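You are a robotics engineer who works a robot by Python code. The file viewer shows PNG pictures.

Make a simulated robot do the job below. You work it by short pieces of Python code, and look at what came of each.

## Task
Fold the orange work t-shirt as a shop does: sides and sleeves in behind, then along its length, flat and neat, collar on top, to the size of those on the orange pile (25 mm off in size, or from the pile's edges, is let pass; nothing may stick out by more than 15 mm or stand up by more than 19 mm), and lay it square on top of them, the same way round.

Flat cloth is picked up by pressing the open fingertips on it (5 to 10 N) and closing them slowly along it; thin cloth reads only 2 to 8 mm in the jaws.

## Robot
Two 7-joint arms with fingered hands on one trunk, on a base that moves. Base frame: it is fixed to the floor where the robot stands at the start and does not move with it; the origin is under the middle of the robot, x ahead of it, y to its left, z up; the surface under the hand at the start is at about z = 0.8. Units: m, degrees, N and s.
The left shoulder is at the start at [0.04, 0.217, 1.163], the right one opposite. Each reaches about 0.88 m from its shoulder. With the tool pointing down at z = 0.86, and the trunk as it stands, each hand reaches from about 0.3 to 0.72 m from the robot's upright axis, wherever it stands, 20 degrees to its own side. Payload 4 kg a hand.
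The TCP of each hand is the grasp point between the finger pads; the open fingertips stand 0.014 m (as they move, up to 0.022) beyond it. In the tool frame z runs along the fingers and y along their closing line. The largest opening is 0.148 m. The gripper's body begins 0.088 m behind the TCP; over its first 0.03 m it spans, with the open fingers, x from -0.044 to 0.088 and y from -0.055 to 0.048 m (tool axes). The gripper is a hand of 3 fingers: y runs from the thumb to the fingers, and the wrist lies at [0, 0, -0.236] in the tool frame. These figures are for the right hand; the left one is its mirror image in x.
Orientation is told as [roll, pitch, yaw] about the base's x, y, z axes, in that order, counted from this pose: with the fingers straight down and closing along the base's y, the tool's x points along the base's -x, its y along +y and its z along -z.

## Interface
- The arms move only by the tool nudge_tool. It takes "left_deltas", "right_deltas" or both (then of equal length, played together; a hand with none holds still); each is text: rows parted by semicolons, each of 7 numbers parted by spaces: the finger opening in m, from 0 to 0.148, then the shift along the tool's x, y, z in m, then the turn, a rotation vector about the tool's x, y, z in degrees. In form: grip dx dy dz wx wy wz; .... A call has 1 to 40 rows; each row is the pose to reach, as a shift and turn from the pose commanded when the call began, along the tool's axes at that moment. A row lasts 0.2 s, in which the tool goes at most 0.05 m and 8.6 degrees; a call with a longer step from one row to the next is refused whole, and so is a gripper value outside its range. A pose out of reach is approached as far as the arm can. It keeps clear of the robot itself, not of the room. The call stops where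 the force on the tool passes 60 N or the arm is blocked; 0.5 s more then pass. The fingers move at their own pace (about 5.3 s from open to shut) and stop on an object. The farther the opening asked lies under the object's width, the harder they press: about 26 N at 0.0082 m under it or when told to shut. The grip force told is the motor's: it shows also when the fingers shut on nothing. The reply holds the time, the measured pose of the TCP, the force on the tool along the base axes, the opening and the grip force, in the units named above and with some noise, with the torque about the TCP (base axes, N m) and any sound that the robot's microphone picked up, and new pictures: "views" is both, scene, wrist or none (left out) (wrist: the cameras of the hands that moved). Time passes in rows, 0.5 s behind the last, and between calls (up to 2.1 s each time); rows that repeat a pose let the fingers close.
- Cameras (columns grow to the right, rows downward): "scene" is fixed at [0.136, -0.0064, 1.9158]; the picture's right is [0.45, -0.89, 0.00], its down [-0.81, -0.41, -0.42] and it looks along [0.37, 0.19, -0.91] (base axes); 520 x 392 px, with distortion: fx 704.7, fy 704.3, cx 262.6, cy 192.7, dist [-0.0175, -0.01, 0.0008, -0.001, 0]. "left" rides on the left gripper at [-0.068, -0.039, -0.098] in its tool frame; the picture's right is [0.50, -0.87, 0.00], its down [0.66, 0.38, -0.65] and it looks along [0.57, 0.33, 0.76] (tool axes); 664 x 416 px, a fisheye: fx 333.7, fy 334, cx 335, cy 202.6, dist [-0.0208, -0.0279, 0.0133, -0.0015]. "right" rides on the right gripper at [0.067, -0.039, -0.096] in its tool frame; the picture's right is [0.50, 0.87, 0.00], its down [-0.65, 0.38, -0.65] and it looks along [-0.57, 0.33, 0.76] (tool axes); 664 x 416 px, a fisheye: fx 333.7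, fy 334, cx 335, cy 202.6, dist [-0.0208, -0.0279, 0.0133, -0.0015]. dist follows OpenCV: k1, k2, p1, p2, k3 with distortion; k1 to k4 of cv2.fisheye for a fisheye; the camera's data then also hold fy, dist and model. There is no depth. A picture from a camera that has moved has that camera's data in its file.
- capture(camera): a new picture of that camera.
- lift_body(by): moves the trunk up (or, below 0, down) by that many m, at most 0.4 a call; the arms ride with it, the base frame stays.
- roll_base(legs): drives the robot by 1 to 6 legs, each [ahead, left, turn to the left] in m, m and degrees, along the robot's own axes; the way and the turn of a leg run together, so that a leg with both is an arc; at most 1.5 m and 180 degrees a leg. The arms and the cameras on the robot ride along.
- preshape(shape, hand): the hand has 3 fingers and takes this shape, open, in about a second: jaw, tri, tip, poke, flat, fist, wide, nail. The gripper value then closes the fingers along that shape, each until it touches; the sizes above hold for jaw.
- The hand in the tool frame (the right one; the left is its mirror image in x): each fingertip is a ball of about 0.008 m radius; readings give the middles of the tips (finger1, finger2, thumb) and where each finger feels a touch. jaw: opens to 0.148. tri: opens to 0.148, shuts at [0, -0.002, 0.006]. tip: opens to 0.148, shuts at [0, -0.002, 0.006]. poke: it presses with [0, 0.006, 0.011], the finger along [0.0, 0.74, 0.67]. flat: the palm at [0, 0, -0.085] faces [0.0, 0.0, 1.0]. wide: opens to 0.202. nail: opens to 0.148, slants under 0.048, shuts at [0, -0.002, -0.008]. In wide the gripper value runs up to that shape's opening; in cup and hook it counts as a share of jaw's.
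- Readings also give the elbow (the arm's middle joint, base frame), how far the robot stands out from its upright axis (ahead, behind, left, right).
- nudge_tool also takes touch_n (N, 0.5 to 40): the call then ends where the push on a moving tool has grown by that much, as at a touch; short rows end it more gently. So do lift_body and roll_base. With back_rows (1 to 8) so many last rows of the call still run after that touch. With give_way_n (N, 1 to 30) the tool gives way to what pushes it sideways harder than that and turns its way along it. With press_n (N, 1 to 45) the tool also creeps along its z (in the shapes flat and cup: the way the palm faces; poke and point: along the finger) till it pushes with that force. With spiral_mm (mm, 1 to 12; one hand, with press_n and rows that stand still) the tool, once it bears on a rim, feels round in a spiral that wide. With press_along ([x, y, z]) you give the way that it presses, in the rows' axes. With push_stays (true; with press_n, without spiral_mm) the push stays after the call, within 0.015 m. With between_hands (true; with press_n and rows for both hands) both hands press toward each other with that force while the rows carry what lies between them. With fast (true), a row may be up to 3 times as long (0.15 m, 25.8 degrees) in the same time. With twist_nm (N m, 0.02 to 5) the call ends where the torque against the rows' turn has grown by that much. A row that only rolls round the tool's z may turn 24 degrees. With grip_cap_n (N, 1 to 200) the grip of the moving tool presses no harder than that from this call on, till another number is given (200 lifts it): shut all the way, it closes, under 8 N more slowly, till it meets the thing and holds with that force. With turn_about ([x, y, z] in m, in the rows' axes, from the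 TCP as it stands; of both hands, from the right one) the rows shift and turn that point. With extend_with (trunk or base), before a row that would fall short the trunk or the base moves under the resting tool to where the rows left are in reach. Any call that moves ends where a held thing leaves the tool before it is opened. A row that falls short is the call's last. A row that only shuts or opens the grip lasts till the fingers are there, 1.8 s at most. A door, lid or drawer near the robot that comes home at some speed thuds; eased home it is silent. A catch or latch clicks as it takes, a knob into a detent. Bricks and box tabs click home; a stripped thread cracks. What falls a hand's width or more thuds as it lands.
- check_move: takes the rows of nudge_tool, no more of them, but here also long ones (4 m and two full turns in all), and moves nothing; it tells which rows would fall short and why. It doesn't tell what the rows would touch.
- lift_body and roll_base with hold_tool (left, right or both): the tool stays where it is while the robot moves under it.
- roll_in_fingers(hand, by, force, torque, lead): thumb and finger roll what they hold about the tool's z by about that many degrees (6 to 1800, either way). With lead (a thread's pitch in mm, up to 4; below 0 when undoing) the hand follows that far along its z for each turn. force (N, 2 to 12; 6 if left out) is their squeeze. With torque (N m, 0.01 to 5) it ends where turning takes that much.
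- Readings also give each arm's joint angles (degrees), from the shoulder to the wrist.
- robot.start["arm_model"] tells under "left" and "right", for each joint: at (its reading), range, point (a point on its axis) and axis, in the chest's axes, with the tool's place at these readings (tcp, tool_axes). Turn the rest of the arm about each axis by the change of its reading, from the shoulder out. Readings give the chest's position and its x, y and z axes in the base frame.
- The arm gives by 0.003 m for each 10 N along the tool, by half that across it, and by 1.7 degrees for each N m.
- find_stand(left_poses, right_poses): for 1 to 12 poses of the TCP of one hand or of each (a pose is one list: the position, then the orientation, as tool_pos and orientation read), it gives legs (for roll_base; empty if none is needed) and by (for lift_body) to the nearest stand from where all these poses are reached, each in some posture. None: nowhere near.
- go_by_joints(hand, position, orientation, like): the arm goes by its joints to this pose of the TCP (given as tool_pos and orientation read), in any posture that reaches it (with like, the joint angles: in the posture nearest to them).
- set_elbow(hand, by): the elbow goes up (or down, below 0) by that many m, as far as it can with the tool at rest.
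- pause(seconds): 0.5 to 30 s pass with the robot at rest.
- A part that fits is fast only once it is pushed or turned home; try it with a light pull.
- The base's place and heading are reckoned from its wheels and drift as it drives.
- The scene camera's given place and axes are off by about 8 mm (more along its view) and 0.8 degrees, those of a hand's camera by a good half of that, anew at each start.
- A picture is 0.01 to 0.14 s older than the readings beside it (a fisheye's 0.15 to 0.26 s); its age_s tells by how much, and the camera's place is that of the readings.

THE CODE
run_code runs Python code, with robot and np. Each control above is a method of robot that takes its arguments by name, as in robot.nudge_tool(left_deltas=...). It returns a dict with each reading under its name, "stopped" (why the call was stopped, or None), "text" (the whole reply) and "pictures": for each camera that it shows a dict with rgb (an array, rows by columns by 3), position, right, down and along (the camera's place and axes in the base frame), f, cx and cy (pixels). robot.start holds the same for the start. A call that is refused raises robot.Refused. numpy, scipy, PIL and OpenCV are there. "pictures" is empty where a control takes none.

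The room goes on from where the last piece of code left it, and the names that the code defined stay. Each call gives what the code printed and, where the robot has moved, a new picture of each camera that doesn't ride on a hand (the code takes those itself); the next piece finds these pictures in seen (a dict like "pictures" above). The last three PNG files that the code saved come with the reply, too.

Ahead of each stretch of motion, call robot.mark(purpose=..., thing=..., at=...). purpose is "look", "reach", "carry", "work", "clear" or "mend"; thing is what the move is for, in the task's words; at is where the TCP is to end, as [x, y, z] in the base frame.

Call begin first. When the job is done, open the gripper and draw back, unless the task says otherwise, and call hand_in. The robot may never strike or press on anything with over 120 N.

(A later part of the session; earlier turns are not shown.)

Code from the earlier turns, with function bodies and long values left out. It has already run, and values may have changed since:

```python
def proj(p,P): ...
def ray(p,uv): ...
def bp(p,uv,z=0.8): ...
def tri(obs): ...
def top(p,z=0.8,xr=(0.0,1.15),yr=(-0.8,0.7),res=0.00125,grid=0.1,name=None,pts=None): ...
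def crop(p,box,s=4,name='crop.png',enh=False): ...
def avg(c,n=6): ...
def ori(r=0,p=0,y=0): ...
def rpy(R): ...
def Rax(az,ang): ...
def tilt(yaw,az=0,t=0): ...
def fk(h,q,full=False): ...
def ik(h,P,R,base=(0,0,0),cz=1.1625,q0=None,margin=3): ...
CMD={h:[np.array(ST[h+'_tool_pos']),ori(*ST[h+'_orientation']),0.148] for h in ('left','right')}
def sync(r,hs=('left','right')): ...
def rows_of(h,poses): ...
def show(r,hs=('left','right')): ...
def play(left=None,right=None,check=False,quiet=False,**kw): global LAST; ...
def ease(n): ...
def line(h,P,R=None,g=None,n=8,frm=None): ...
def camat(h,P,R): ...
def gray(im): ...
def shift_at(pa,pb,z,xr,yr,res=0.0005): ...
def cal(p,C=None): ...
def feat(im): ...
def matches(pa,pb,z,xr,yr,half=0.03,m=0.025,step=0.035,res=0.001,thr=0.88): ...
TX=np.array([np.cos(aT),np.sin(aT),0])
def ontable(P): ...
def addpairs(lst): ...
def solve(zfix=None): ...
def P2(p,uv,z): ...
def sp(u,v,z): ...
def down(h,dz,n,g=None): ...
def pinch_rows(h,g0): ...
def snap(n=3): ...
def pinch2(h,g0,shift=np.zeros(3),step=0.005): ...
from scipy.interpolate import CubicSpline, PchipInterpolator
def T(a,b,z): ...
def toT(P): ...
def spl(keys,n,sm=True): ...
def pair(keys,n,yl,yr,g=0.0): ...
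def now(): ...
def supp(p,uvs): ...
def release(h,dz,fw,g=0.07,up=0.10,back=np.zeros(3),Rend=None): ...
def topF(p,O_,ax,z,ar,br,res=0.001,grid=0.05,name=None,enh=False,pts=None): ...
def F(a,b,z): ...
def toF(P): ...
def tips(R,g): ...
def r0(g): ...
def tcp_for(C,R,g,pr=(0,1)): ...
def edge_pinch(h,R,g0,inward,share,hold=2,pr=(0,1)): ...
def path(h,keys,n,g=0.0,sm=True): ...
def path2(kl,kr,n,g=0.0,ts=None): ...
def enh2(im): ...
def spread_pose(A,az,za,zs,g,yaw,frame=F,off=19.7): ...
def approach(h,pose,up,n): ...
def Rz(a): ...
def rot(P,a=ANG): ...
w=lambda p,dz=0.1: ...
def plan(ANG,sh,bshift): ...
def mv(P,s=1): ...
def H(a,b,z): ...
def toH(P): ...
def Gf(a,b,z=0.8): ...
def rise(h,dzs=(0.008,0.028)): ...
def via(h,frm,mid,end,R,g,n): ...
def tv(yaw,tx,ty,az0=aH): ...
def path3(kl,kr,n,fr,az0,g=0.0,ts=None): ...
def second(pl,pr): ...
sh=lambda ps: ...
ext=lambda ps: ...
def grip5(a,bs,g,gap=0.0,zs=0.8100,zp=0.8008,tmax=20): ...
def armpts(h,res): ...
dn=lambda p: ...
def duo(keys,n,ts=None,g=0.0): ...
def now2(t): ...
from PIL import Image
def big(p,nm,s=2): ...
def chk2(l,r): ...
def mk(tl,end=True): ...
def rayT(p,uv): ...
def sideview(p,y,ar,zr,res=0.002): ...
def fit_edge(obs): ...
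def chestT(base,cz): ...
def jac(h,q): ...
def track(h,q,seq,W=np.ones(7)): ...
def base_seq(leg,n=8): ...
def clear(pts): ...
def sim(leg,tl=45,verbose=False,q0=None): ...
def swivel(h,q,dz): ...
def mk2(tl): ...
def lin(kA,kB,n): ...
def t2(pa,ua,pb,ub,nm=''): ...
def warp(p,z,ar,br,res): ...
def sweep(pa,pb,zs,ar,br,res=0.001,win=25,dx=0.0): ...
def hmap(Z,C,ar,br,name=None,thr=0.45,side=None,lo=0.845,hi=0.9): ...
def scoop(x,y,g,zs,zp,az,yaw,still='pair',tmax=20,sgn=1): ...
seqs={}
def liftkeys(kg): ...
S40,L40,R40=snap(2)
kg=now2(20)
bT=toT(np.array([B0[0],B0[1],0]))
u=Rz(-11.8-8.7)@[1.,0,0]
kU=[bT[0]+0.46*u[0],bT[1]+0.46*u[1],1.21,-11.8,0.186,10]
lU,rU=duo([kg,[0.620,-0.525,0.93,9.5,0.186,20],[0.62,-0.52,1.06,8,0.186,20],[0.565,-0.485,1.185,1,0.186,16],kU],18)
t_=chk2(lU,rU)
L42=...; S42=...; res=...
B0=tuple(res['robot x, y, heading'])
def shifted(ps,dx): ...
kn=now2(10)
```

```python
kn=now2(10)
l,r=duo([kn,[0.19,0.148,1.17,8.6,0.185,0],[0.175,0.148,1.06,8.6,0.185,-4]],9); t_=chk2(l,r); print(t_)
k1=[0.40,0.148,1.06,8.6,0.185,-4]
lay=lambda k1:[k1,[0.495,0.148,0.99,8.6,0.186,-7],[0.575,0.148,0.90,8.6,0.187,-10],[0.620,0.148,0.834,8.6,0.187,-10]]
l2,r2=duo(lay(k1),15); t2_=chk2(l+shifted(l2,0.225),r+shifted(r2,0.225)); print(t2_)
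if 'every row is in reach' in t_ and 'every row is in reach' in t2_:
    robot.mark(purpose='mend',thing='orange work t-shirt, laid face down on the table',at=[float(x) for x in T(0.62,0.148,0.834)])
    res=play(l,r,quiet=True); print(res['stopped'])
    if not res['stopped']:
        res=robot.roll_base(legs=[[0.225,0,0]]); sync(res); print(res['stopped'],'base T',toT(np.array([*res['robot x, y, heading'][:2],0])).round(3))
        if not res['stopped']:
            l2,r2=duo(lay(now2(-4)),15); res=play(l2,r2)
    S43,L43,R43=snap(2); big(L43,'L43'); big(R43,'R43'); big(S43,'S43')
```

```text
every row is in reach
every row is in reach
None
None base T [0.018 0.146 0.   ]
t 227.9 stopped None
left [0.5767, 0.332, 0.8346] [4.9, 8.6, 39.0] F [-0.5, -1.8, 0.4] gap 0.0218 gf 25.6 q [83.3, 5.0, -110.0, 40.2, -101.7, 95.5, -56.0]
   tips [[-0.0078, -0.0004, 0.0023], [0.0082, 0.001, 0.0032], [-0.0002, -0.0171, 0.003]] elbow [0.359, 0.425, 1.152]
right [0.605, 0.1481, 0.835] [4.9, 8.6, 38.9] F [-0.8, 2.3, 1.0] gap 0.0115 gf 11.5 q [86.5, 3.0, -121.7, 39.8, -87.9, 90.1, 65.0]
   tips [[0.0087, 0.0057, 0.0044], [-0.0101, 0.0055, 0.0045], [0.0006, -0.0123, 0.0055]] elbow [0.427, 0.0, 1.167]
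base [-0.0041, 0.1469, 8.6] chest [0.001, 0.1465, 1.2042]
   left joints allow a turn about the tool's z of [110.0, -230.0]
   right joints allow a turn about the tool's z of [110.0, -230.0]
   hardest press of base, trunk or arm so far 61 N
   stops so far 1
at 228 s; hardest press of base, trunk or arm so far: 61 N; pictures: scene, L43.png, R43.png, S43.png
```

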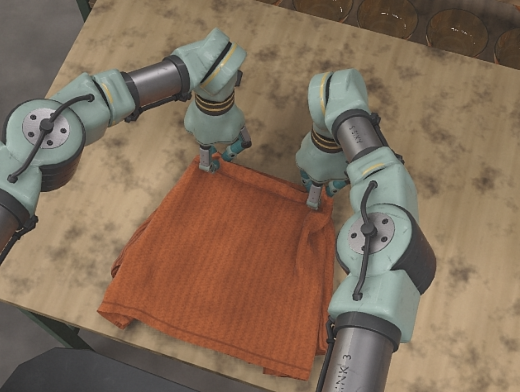

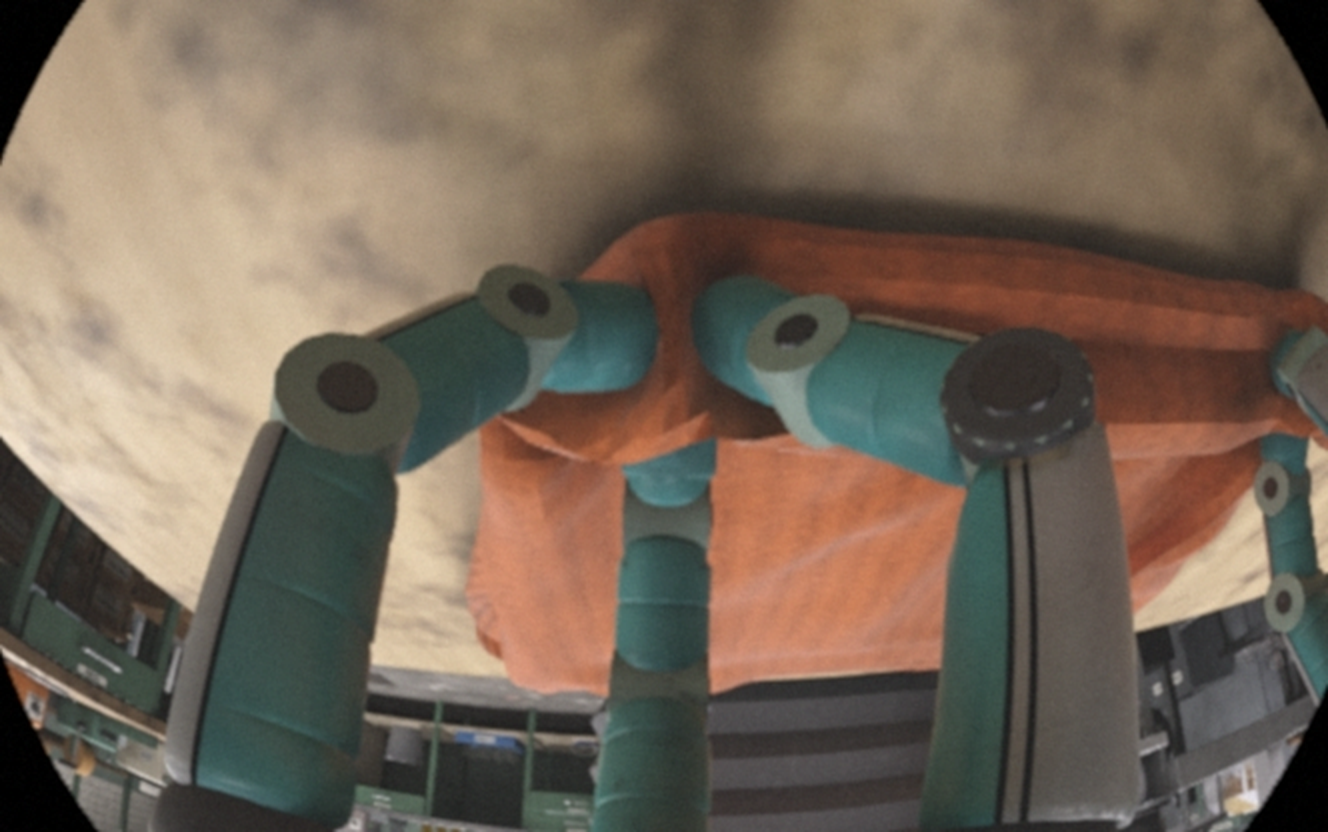

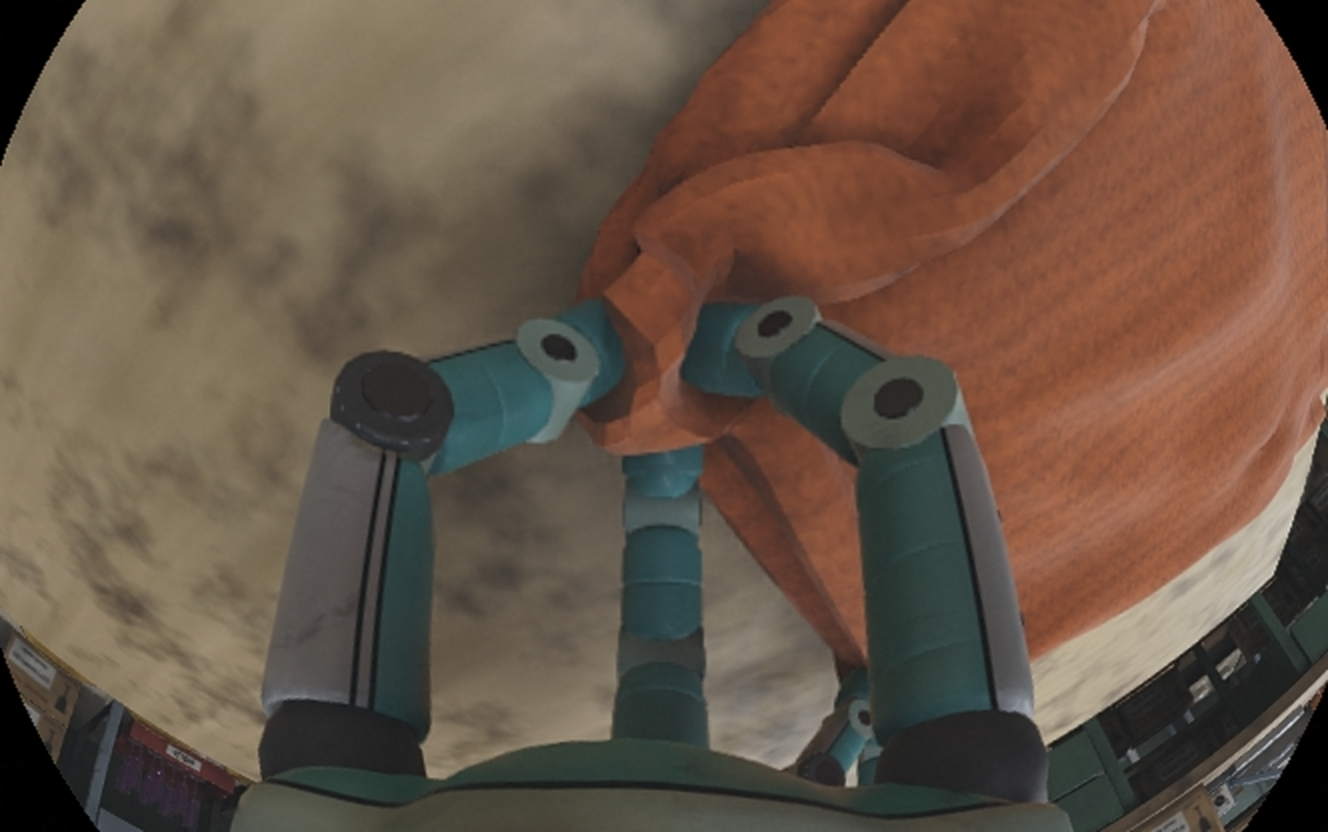

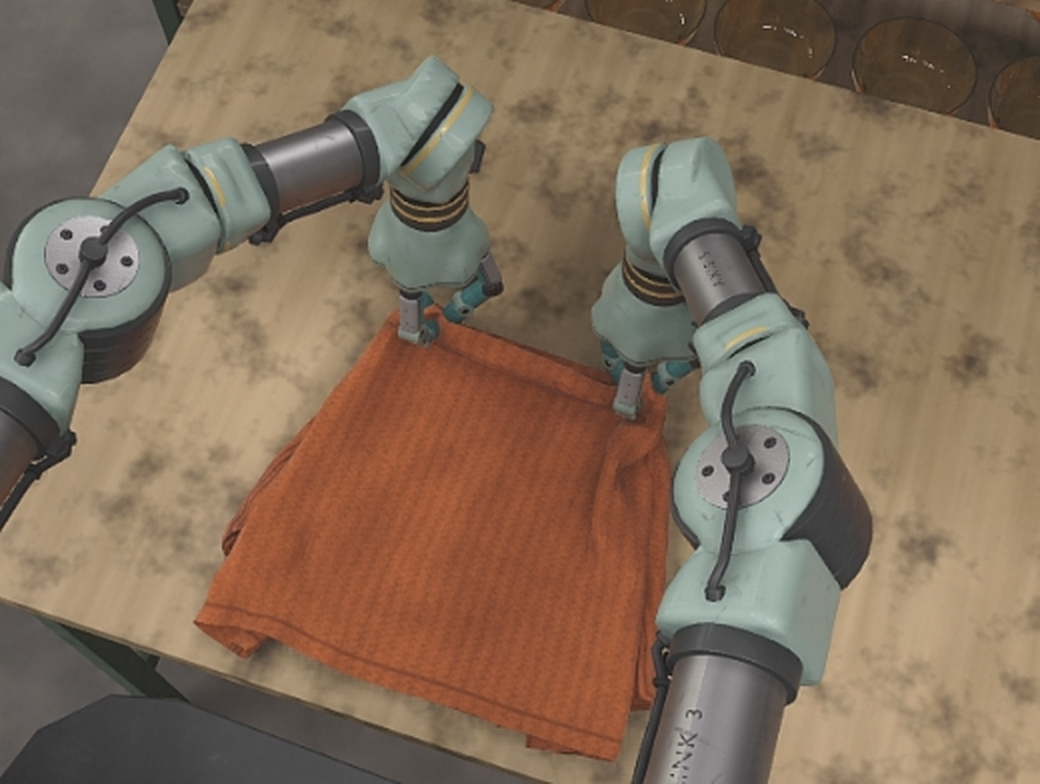

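```python
S43=avg('scene',8); S43['cam']='scene'
topF(S43,(0,0),8.7,0.808,(0.25,0.75),(-0.12,0.42),0.0005,0.05,name='t43.png',enh=True);
```

```text
at 228 s; hardest press of base, trunk or arm so far: 61 N; pictures: t43.png
```

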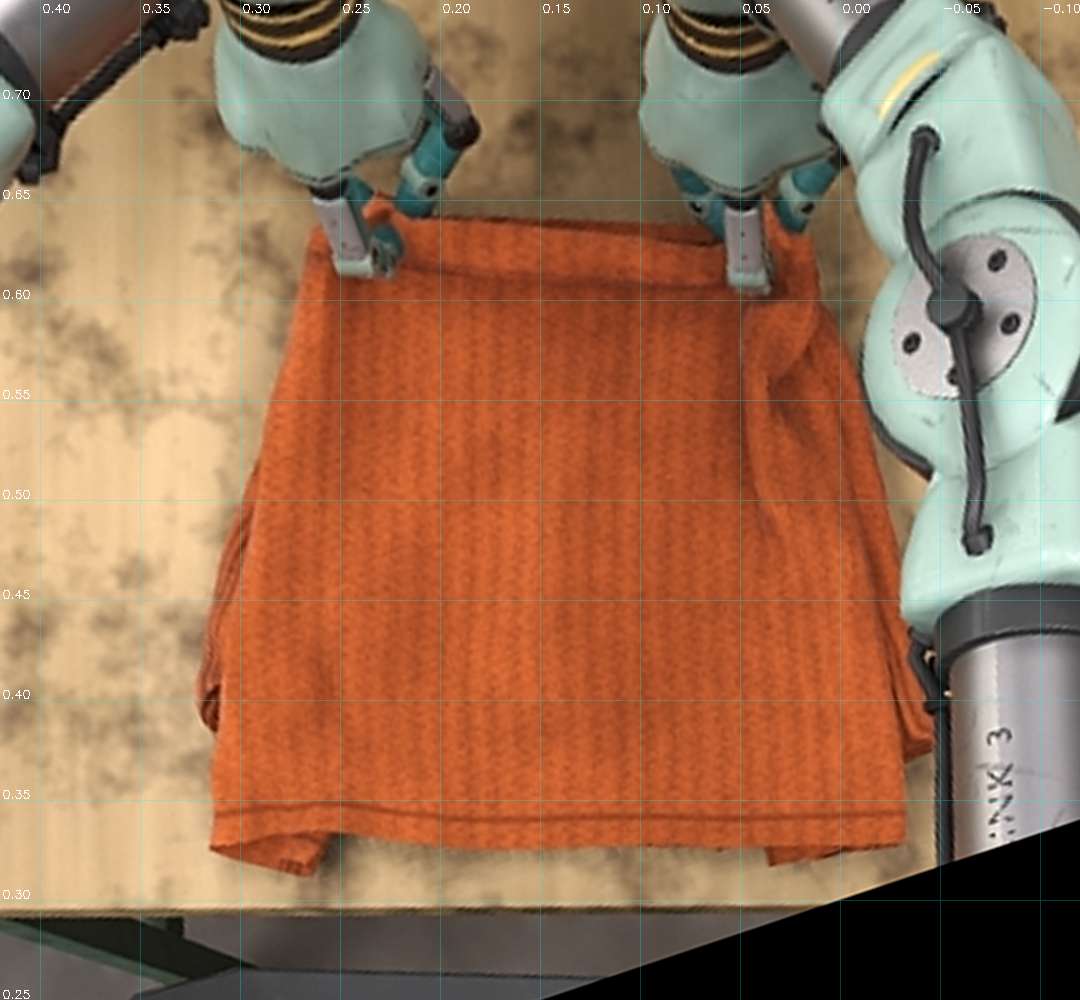

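```python
AZ=8.6
def pose_far(x,y,zc,g,t,yaw=None,still='pair',az=None):
    "pose with the far fingertip(s)' centre at T(x,y,zc)"
    az=AZ if az is None else az; yaw=az+30 if yaw is None else yaw
    R=tilt(yaw,az,t); tp=tips(R,max(g,0.012)); o=np.argsort(tp@(Rz(az)@[1.,0,0])); C=tp[o[1:]].mean(0) if still=='pair' else tp[o[2]]
    return (T(x,y,zc)-C,R,float(g))
kn=now2(-10)
a_,b_=lin(kn,[kn[0]+0.026,kn[1],0.836,8.6,0.187,-2],6); gs=np.linspace(0.028,0.052,6)
l=[(P,R,g_) for (P,R),g_ in zip(a_,gs)]; r=[(P,R,g_) for (P,R),g_ in zip(b_,gs)]
l2,r2=duo([[kn[0]+0.026,kn[1],0.836,8.6,0.187,-2],[kn[0]+0.03,kn[1],0.865,8.6,0.19,0],[kn[0]-0.01,0.146,0.90,8.6,0.22,2],[0.575,0.144,0.905,8.6,0.26,2]],8,g=0.052)
t_=chk2(l+l2,r+r2); print(t_)
# the grip at the table's edge, tested for a base 0.19 farther back
def edge_grip(y,xP=0.309,zc=0.8185):
    ks=np.array([[0.330,zc+0.002,0.052,0],[0.322,zc+0.003,0.066,12],[0.314,zc+0.002,0.076,26],[xP+0.002,zc-0.001,0.064,33],[xP,zc-0.001,0.046,33],[xP,zc+0.001,0.030,29],[xP,zc+0.004,0.016,24],[xP,zc+0.006,0.0,22]])
    ts=[0,2,5,8,12,15,18,20]
    return [pose_far(x,y,z,g_,t) for x,z,g_,t in PchipInterpolator(ts,ks)(np.arange(1,21))]
gl,gr=edge_grip(0.286),edge_grip(0.002)
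for p in gl[::2]:
    tp=tips(p[1],max(p[2],0.012)); i=np.argmin(tp@TX); print(toT(p[0]+tp[i]).round(3),round(p[2],3))
for dx in (-0.16,-0.19,-0.22):
    print(dx,chk2(l2[-1:]+shifted([pose_far(0.385,0.286,0.82,0.052,0)]+gl,dx),r2[-1:]+shifted([pose_far(0.385,0.002,0.82,0.052,0)]+gr,dx))[:400])
```

```text
every row is in reach
[0.269 0.286 0.815] 0.06
[0.256 0.286 0.802] 0.071
[0.252 0.286 0.79 ] 0.076
[0.257 0.286 0.784] 0.069
[0.262 0.286 0.786] 0.06
[0.267 0.286 0.79 ] 0.051
[0.273 0.286 0.795] 0.041
[0.278 0.286 0.802] 0.03
[0.283 0.286 0.809] 0.021
[0.289 0.286 0.815] 0.009
-0.16 left hand would fall short: row 8, 9, 10, 11, 12, 13, 14, 15, 16, 17 (row 8: joint 5 at its end (1 is at the shoulder); short by 0.003 m and 5.0 degrees; another posture of the arm reaches the last pose; with extend_with the robot looks for a place from which the rows are in reach)
right hand would fall short: row 8, 9, 10, 11, 12, 13, 14, 15, 16, 17 (row 8: joint 5, 7 at its end (1 is at the shou
-0.19 left hand would fall short: row 9, 10, 11, 12, 13, 14, 15, 16 (row 9: joint 5 at its end (1 is at the shoulder); short by 0.003 m and 5.0 degrees; another posture of the arm reaches the last pose; with extend_with the robot looks for a place from which the rows are in reach)
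right hand would fall short: row 9, 10, 11, 12, 13, 14, 15, 16 (row 9: joint 3, 5, 7 at its end (1 is at the shoulder); shor
-0.22 left hand would fall short: row 10, 11, 12, 13, 14 (row 10: joint 3, 5 at its end (1 is at the shoulder); short by 0.002 m and 3.0 degrees; another posture of the arm reaches the last pose; with extend_with the robot looks for a place from which the rows are in reach)
right hand would fall short: row 10, 11, 12, 13, 14 (row 10: joint 3, 5, 7 at its end (1 is at the shoulder); short by 0.003 m and
at 228 s; hardest press of base, trunk or arm so far: 61 N; pictures: scene
```

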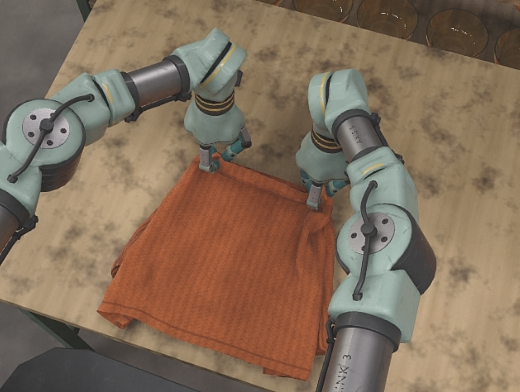

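```python
def edge_grip(y,e=0.0,zc=0.8185,tm=31):
    "e: shift of the table's edge from 0.298"
    ks=np.array([[0.331,zc+0.002,0.070,0],[0.331,zc+0.002,0.084,13],[0.331,zc,0.092,25],[0.331,zc-0.001,0.075,29],[0.330,zc-0.001,0.057,tm],[0.322,zc+0.005,0.036,27],[0.313,zc+0.0075,0.016,23],[0.310,zc+0.009,0.0,21]])
    ts=[0,2.5,5,8,11.5,15.5,19.5,22]
    return [pose_far(x+e,y,z,g_,t) for x,z,g_,t in PchipInterpolator(ts,ks)(np.arange(1,23))]
gl,gr=edge_grip(0.286),edge_grip(0.002)
print([(toT(p[0]+tips(p[1],max(p[2],0.012))[np.argmin(tips(p[1],0.05)@TX)])[[0,2]].round(3).tolist()) for p in gl[1::2]])
def sh3(ps,dx,dz=0,dy=0): return [(P-T(dx,dy,dz),R,g_) for P,R,g_ in ps]
for dx,dz in ((-0.12,-0.14),(-0.16,-0.10),(-0.16,-0.14),(-0.19,-0.10),(-0.19,-0.14),(-0.22,-0.06)):
    print(dx,dz,chk2(l2[-1:]+sh3([pose_far(0.385,0.286,0.82,0.07,0)]+gl,dx,dz),r2[-1:]+sh3([pose_far(0.385,0.002,0.82,0.07,0)]+gr,dx,dz))[:330])
for dz in (-0.10,-0.14):
  for x in (0.68,0.70,0.72):
    ps=lambda y:[(T(x,y,0.825),tilt(AZ+30,AZ,-4),0.0)]
    print('far',dz,x,chk2(sh3(ps(0.27),0,dz),sh3(ps(0.02),0,dz))[:120])
```

```text
[[0.259, 0.807], [0.256, 0.79], [0.261, 0.782], [0.271, 0.784], [0.278, 0.787], [0.284, 0.79], [0.286, 0.799], [0.287, 0.807], [0.288, 0.813], [0.291, 0.818], [0.29, 0.82]]
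-0.12 -0.14 every row is in reach
-0.16 -0.1 every row is in reach
-0.16 -0.14 every row is in reach
-0.19 -0.1 every row is in reach
-0.19 -0.14 every row is in reach
-0.22 -0.06 every row is in reach
far -0.1 0.68 every row is in reach
far -0.1 0.7 left hand would fall short: row 1 (row 1: the arm is stretched; short by 0.053 m and 2.0 degrees; no clear posture reach
far -0.1 0.72 left hand would fall short: row 1 (row 1: the arm is stretched; short by 0.088 m and 4.0 degrees; no clear posture reach
far -0.14 0.68 every row is in reach
far -0.14 0.7 left hand would fall short: row 1 (row 1: the arm is stretched; short by 0.058 m and 3.0 degrees; no clear posture reach
far -0.14 0.72 left hand would fall short: row 1 (row 1: the arm is stretched; short by 0.101 m and 4.0 degrees; no clear posture reach
at 228 s; hardest press of base, trunk or arm so far: 61 N; pictures: scene
```

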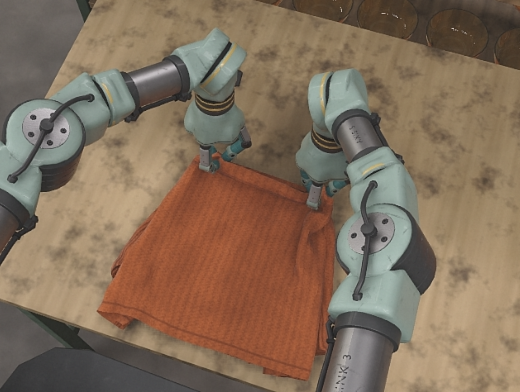

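```python
hl,hr=pose_far(0.385+0.14,0.284,0.885,0.07,0),pose_far(0.385+0.14,0.004,0.885,0.07,0)
kH=[toT(hl[0])[0],0.144,hl[0][2],8.6,0.28,0]
l2,r2=duo([[kn[0]+0.026,kn[1],0.836,8.6,0.187,-2],[kn[0]+0.03,kn[1],0.865,8.6,0.19,0],[kn[0]-0.01,0.146,0.895,8.6,0.22,0],kH],9,g=0.07)
t_=chk2(l+l2,r+r2); print(t_)
if 'every row is in reach' in t_:
    robot.mark(purpose='mend',thing='orange work t-shirt: let go of the fold edge, reach for the hem corners',at=[float(x) for x in T(0.36,0.004,0.89)])
    res=play(l+l2,r+r2,quiet=True); print(res['stopped'])
    res=robot.roll_base(legs=[[-0.14,0,0]]); sync(res); print(res['stopped'])
    res=robot.lift_body(by=-0.13,hold_tool='both'); sync(res); show(res)
    print('base T',toT(np.array([*res['robot x, y, heading'][:2],0])).round(3),np.round(now2(0),3))
    S44,L44,R44=snap(4); big(L44,'L44'); big(R44,'R44')
    a_=topF(S44,(0,0),8.7,0.808,(0.25,0.70),(-0.10,0.38),0.0008,0.05,enh=True); b_=topF(L44,(0,0),8.7,0.806,(0.25,0.70),(-0.10,0.38),0.0008,0.05); c_=topF(R44,(0,0),8.7,0.806,(0.25,0.70),(-0.10,0.38),0.0008,0.05,enh=True)
    Image.fromarray(np.hstack([a_,b_,c_])).save('t44.png')
```

```text
every row is in reach
None
None
t 236.8 stopped None
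left [0.3173, 0.3344, 0.8919] [-0.1, 0.1, 38.7] F [-0.1, 0.0, 0.0] gap 0.0689 gf 0.1 q [107.5, 31.5, -105.6, 103.2, -106.3, 96.7, -20.9]
   tips [[-0.0368, 0.0216, 0.0055], [0.0377, 0.0206, 0.0065], [0.0001, -0.0431, 0.0055]] elbow [0.148, 0.557, 1.168]
right [0.3583, 0.0585, 0.8923] [0.1, 0.1, 38.6] F [0.1, 0.1, 0.0] gap 0.0694 gf 0.0 q [117.1, 29.0, -119.8, 103.9, -93.8, 83.0, 101.6]
   tips [[0.0374, 0.0206, 0.0062], [-0.037, 0.0212, 0.0062], [0.0004, -0.0429, 0.0066]] elbow [0.253, -0.189, 1.216]
base [-0.1446, 0.1239, 9.0] chest [-0.1374, 0.125, 1.077]
   hardest press of base, trunk or arm so far 61 N
   stops so far 1
base T [-0.124  0.144  0.   ] [0.364 0.143 0.892 8.453 0.279 0.   ]
at 237 s; hardest press of base, trunk or arm so far: 61 N; pictures: scene, L44.png, R44.png, t44.png
```

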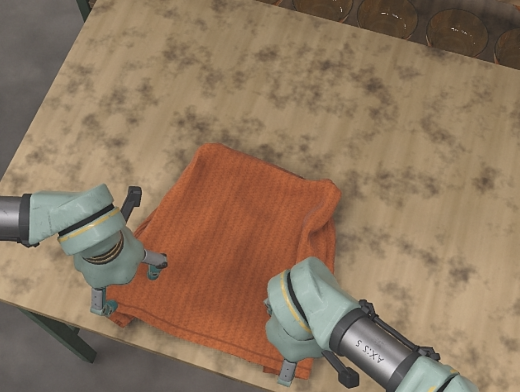

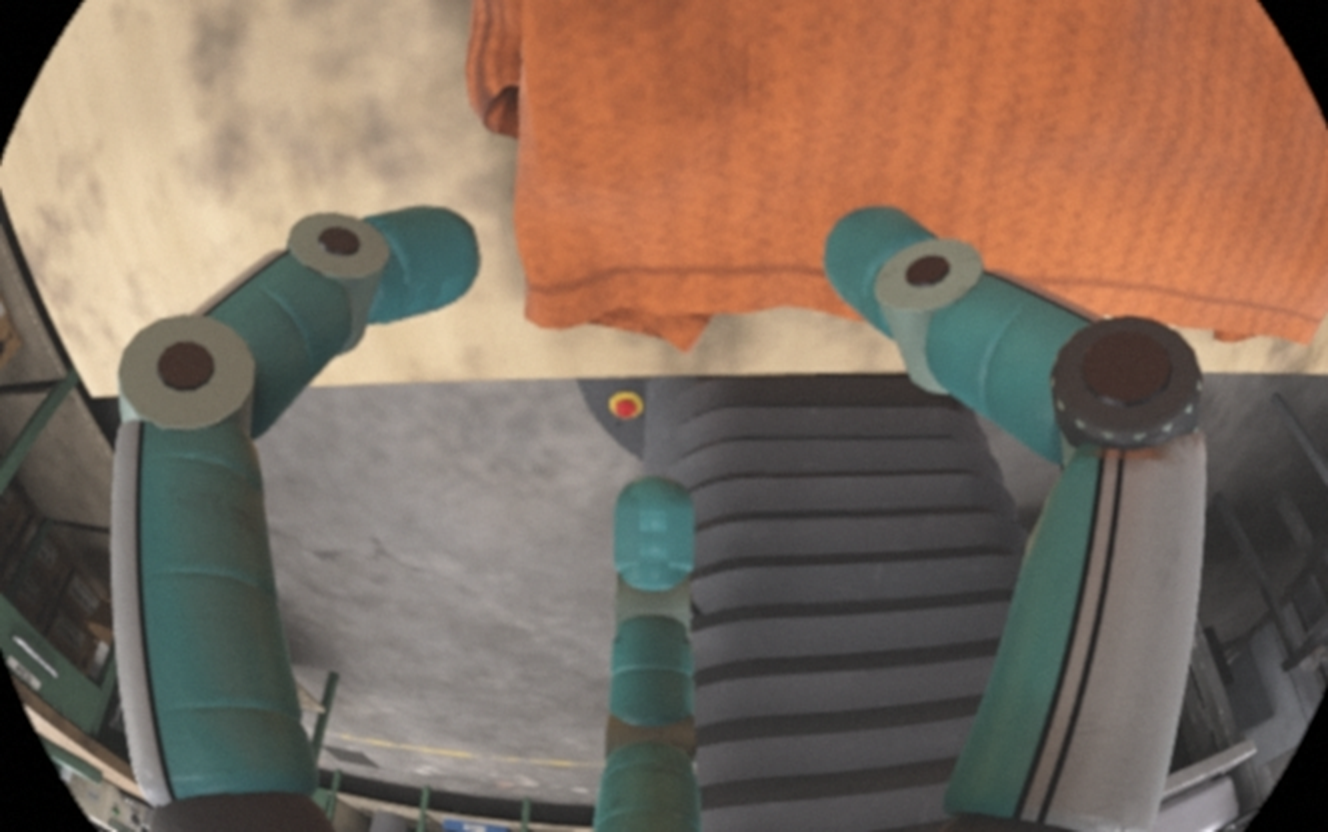

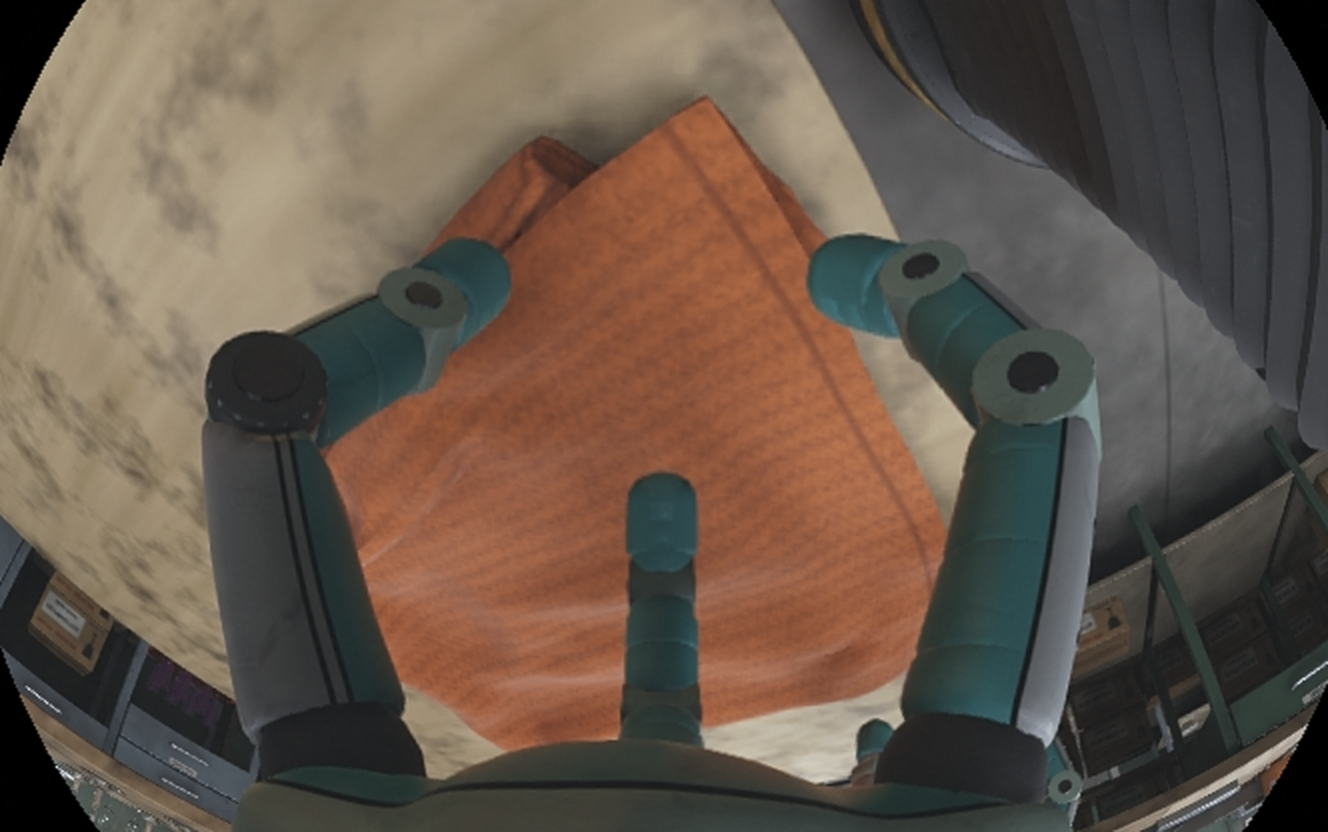

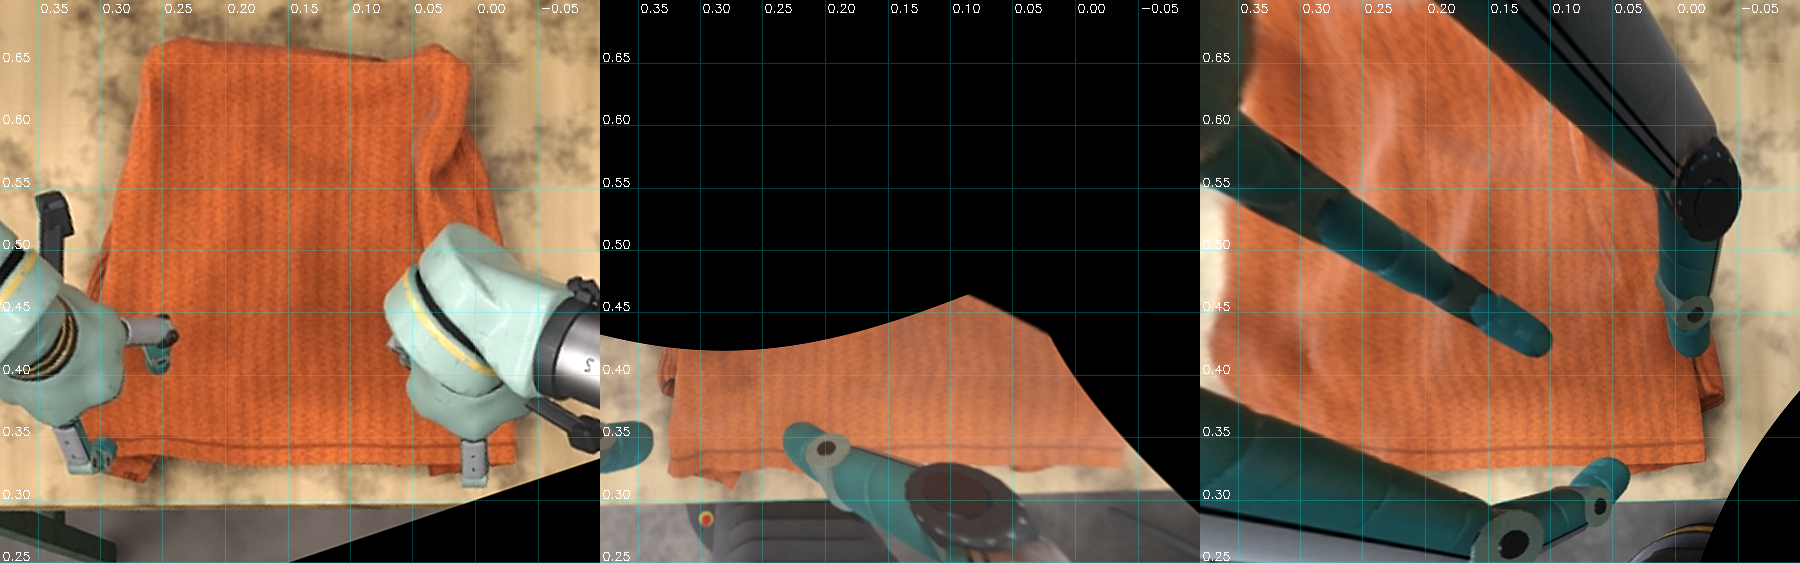

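```python
def edge_grip(y,e=0.0,zc=0.8185,tm=31,xe=0.310,**kw):
    ks=np.array([[0.330,zc+0.002,0.070,0],[0.325,zc+0.003,0.084,10],[0.322,zc+0.001,0.094,24],[0.327,zc,0.076,29],[0.330,zc-0.001,0.057,tm],[0.322,zc+0.005,0.036,27],[xe+0.003,zc+0.0075,0.016,23],[xe,zc+0.009,0.0,21]])
    ts=[0,2.5,5,8.3,11.7,15.5,19.5,22]
    return [pose_far(x+e,y,z,g_,t,**kw) for x,z,g_,t in PchipInterpolator(ts,ks)(np.arange(1,23))]
YL,YR=0.290,0.011
sl,sr=pose_far(0.382,YL,0.818,0.07,0),pose_far(0.387,YR,0.818,0.07,0)
l=line('left',sl[0]+[0,0,0.006],sl[1],0.07,5)+[sl]; r=line('right',sr[0]+[0,0,0.006],sr[1],0.07,5)+[sr]
ss=np.r_[0,0,ease(6)]
dl=[pose_far(0.382-0.051*s,YL,0.818,0.07,0) for s in ss]; dr=[pose_far(0.387-0.056*s,YR,0.818,0.07,0) for s in ss]
gl,gr=edge_grip(YL,-0.001),edge_grip(YR,0.001)
t_=chk2(l+dl+gl,r+dr+gr); print(t_)
if 'every row is in reach' in t_:
    robot.mark(purpose='mend',thing='orange work t-shirt: hem slid to the table edge and gripped',at=[float(x) for x in gr[-1][0]])
    res=play(l,r,quiet=True)
    res=play(dl,dr,press_n=4)
    S45,L45,R45=snap(3); big(L45,'L45'); big(R45,'R45')
    topF(S45,(0,0),8.7,0.808,(0.22,0.70),(-0.10,0.38),0.0006,0.05,enh=True,name='t45.png')
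    print([toT(res[h+'_tool_pos']).round(4) for h in ('left','right')])
```

```text
every row is in reach
t 241.1 stopped None
left [0.2625, 0.3338, 0.8182] [-0.5, -0.1, 38.8] F [1.5, 0.6, 3.1] gap 0.0697 gf 0.1 q [99.7, 35.8, -107.3, 117.2, -115.3, 90.2, -6.6]
   tips [[-0.0368, 0.0216, 0.0055], [0.0377, 0.0206, 0.0065], [0.0001, -0.0431, 0.0055]] elbow [0.141, 0.58, 1.122]
right [0.3061, 0.057, 0.8212] [0.1, -0.4, 38.5] F [1.4, 0.7, 3.3] gap 0.0694 gf 0.1 q [110.1, 30.5, -121.0, 116.7, -104.4, 75.5, 119.2]
   tips [[0.0374, 0.0206, 0.0062], [-0.0366, 0.0223, 0.0056], [0.0004, -0.0429, 0.0066]] elbow [0.265, -0.197, 1.176]
base [-0.1446, 0.1239, 9.0] chest [-0.1378, 0.125, 1.0773]
   left joints allow a turn about the tool's z of [170.0, -210.0]
   right joints allow a turn about the tool's z of [90.0, -290.0]
   hardest press of base, trunk or arm so far 61 N
   stops so far 1
[array([0.31  , 0.2903, 0.8182]), array([0.3112, 0.01  , 0.8212])]
at 242 s; hardest press of base, trunk or arm so far: 61 N; pictures: scene, L45.png, R45.png, t45.png
```

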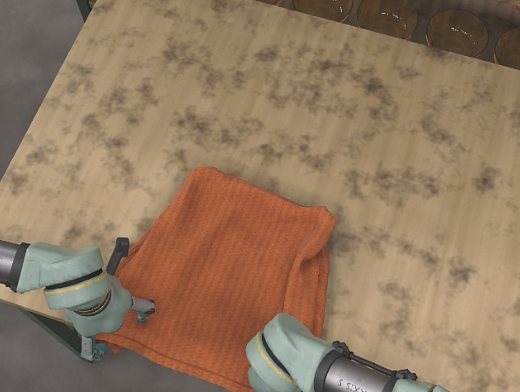

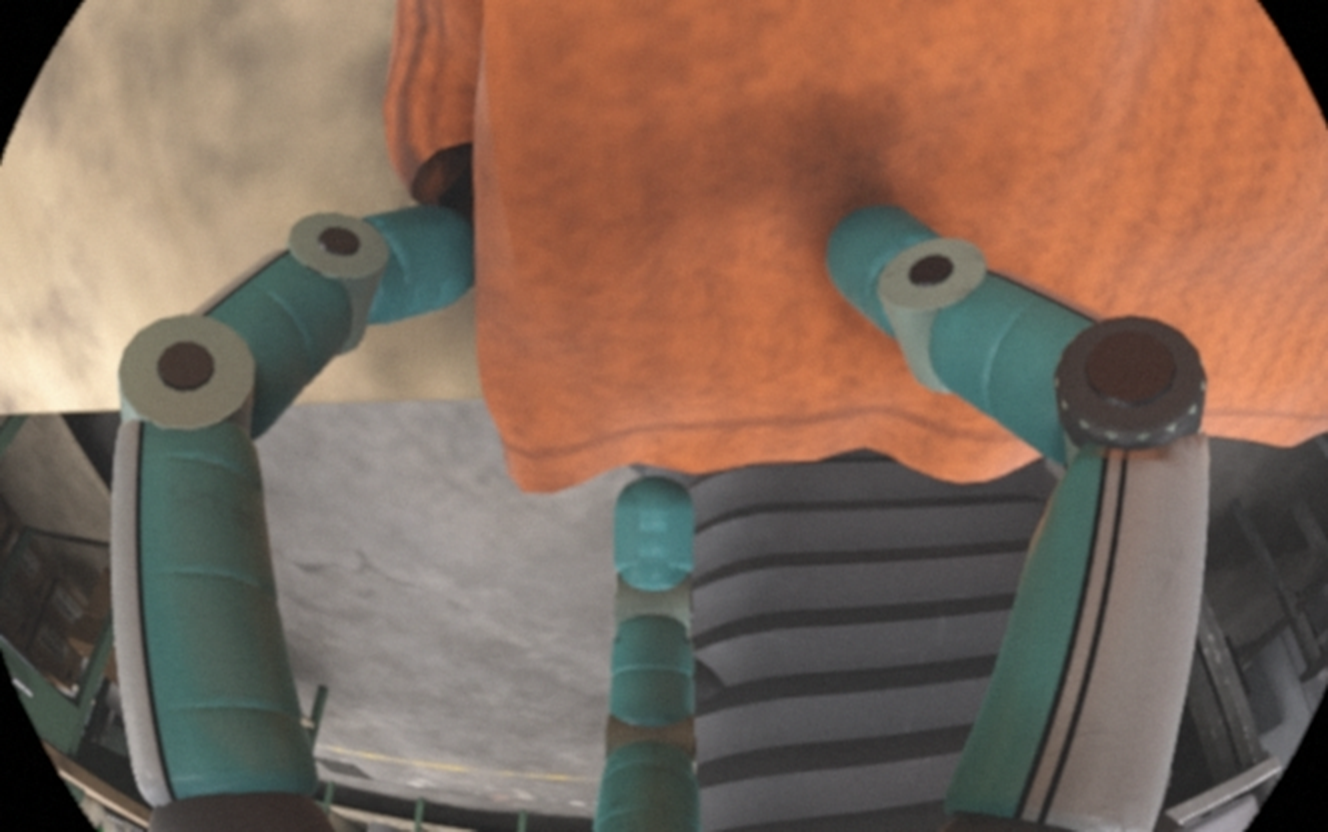

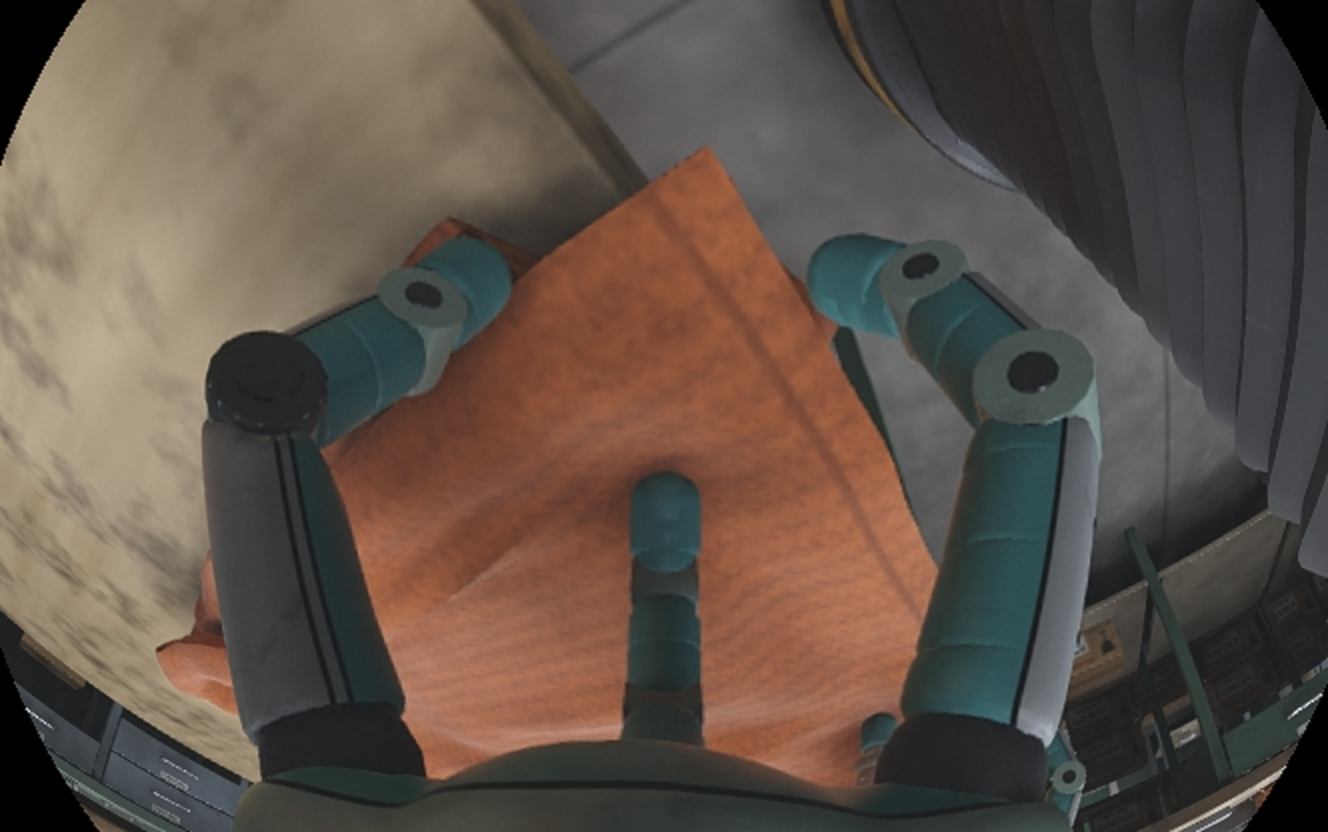

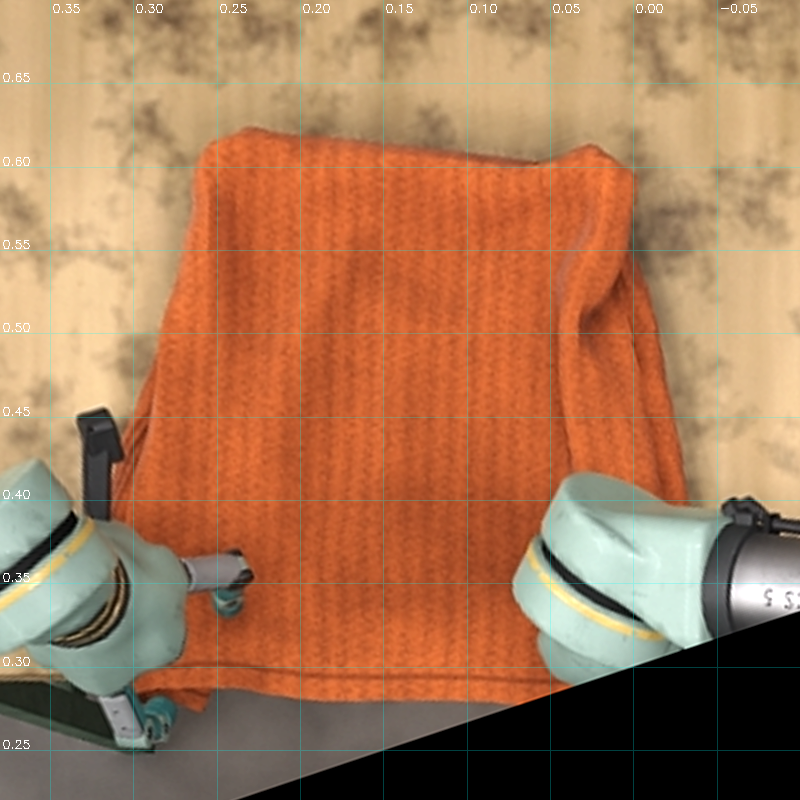

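```python
gl,gr=edge_grip(0.287,-0.001),edge_grip(0.015,0.002)
res=play(gl+[gl[-1]],gr+[gr[-1]])
S46,L46,R46=snap(2); big(L46,'L46'); big(R46,'R46')
```

```text
t 246.9 stopped None
left [0.2527, 0.3293, 0.8292] [-10.2, -18.1, 39.8] F [0.0, 0.5, -0.8] gap 0.0179 gf 25.8 q [102.3, 35.9, -110.9, 136.5, -141.9, 93.4, 15.9]
   tips [[-0.0053, 0.0032, -0.0002], [0.0107, 0.0062, 0.0031], [0.0004, -0.0102, 0.0026]] elbow [0.138, 0.581, 1.132]
right [0.2968, 0.0609, 0.8296] [-11.0, -17.7, 40.5] F [0.3, -1.2, 0.6] gap 0.0179 gf 25.9 q [107.4, 31.7, -116.9, 135.5, -138.6, 86.6, 142.8]
   tips [[0.0086, 0.0051, 0.003], [-0.0111, 0.0056, 0.0013], [-0.0004, -0.0096, 0.0027]] elbow [0.267, -0.203, 1.16]
base [-0.1446, 0.1239, 9.0] chest [-0.1379, 0.125, 1.0754]
   left joints allow a turn about the tool's z of [220.0, -180.0]
   right joints allow a turn about the tool's z of [60.0, -340.0]
   hardest press of base, trunk or arm so far 61 N
   stops so far 1
at 248 s; hardest press of base, trunk or arm so far: 61 N; pictures: scene, L46.png, R46.png
```

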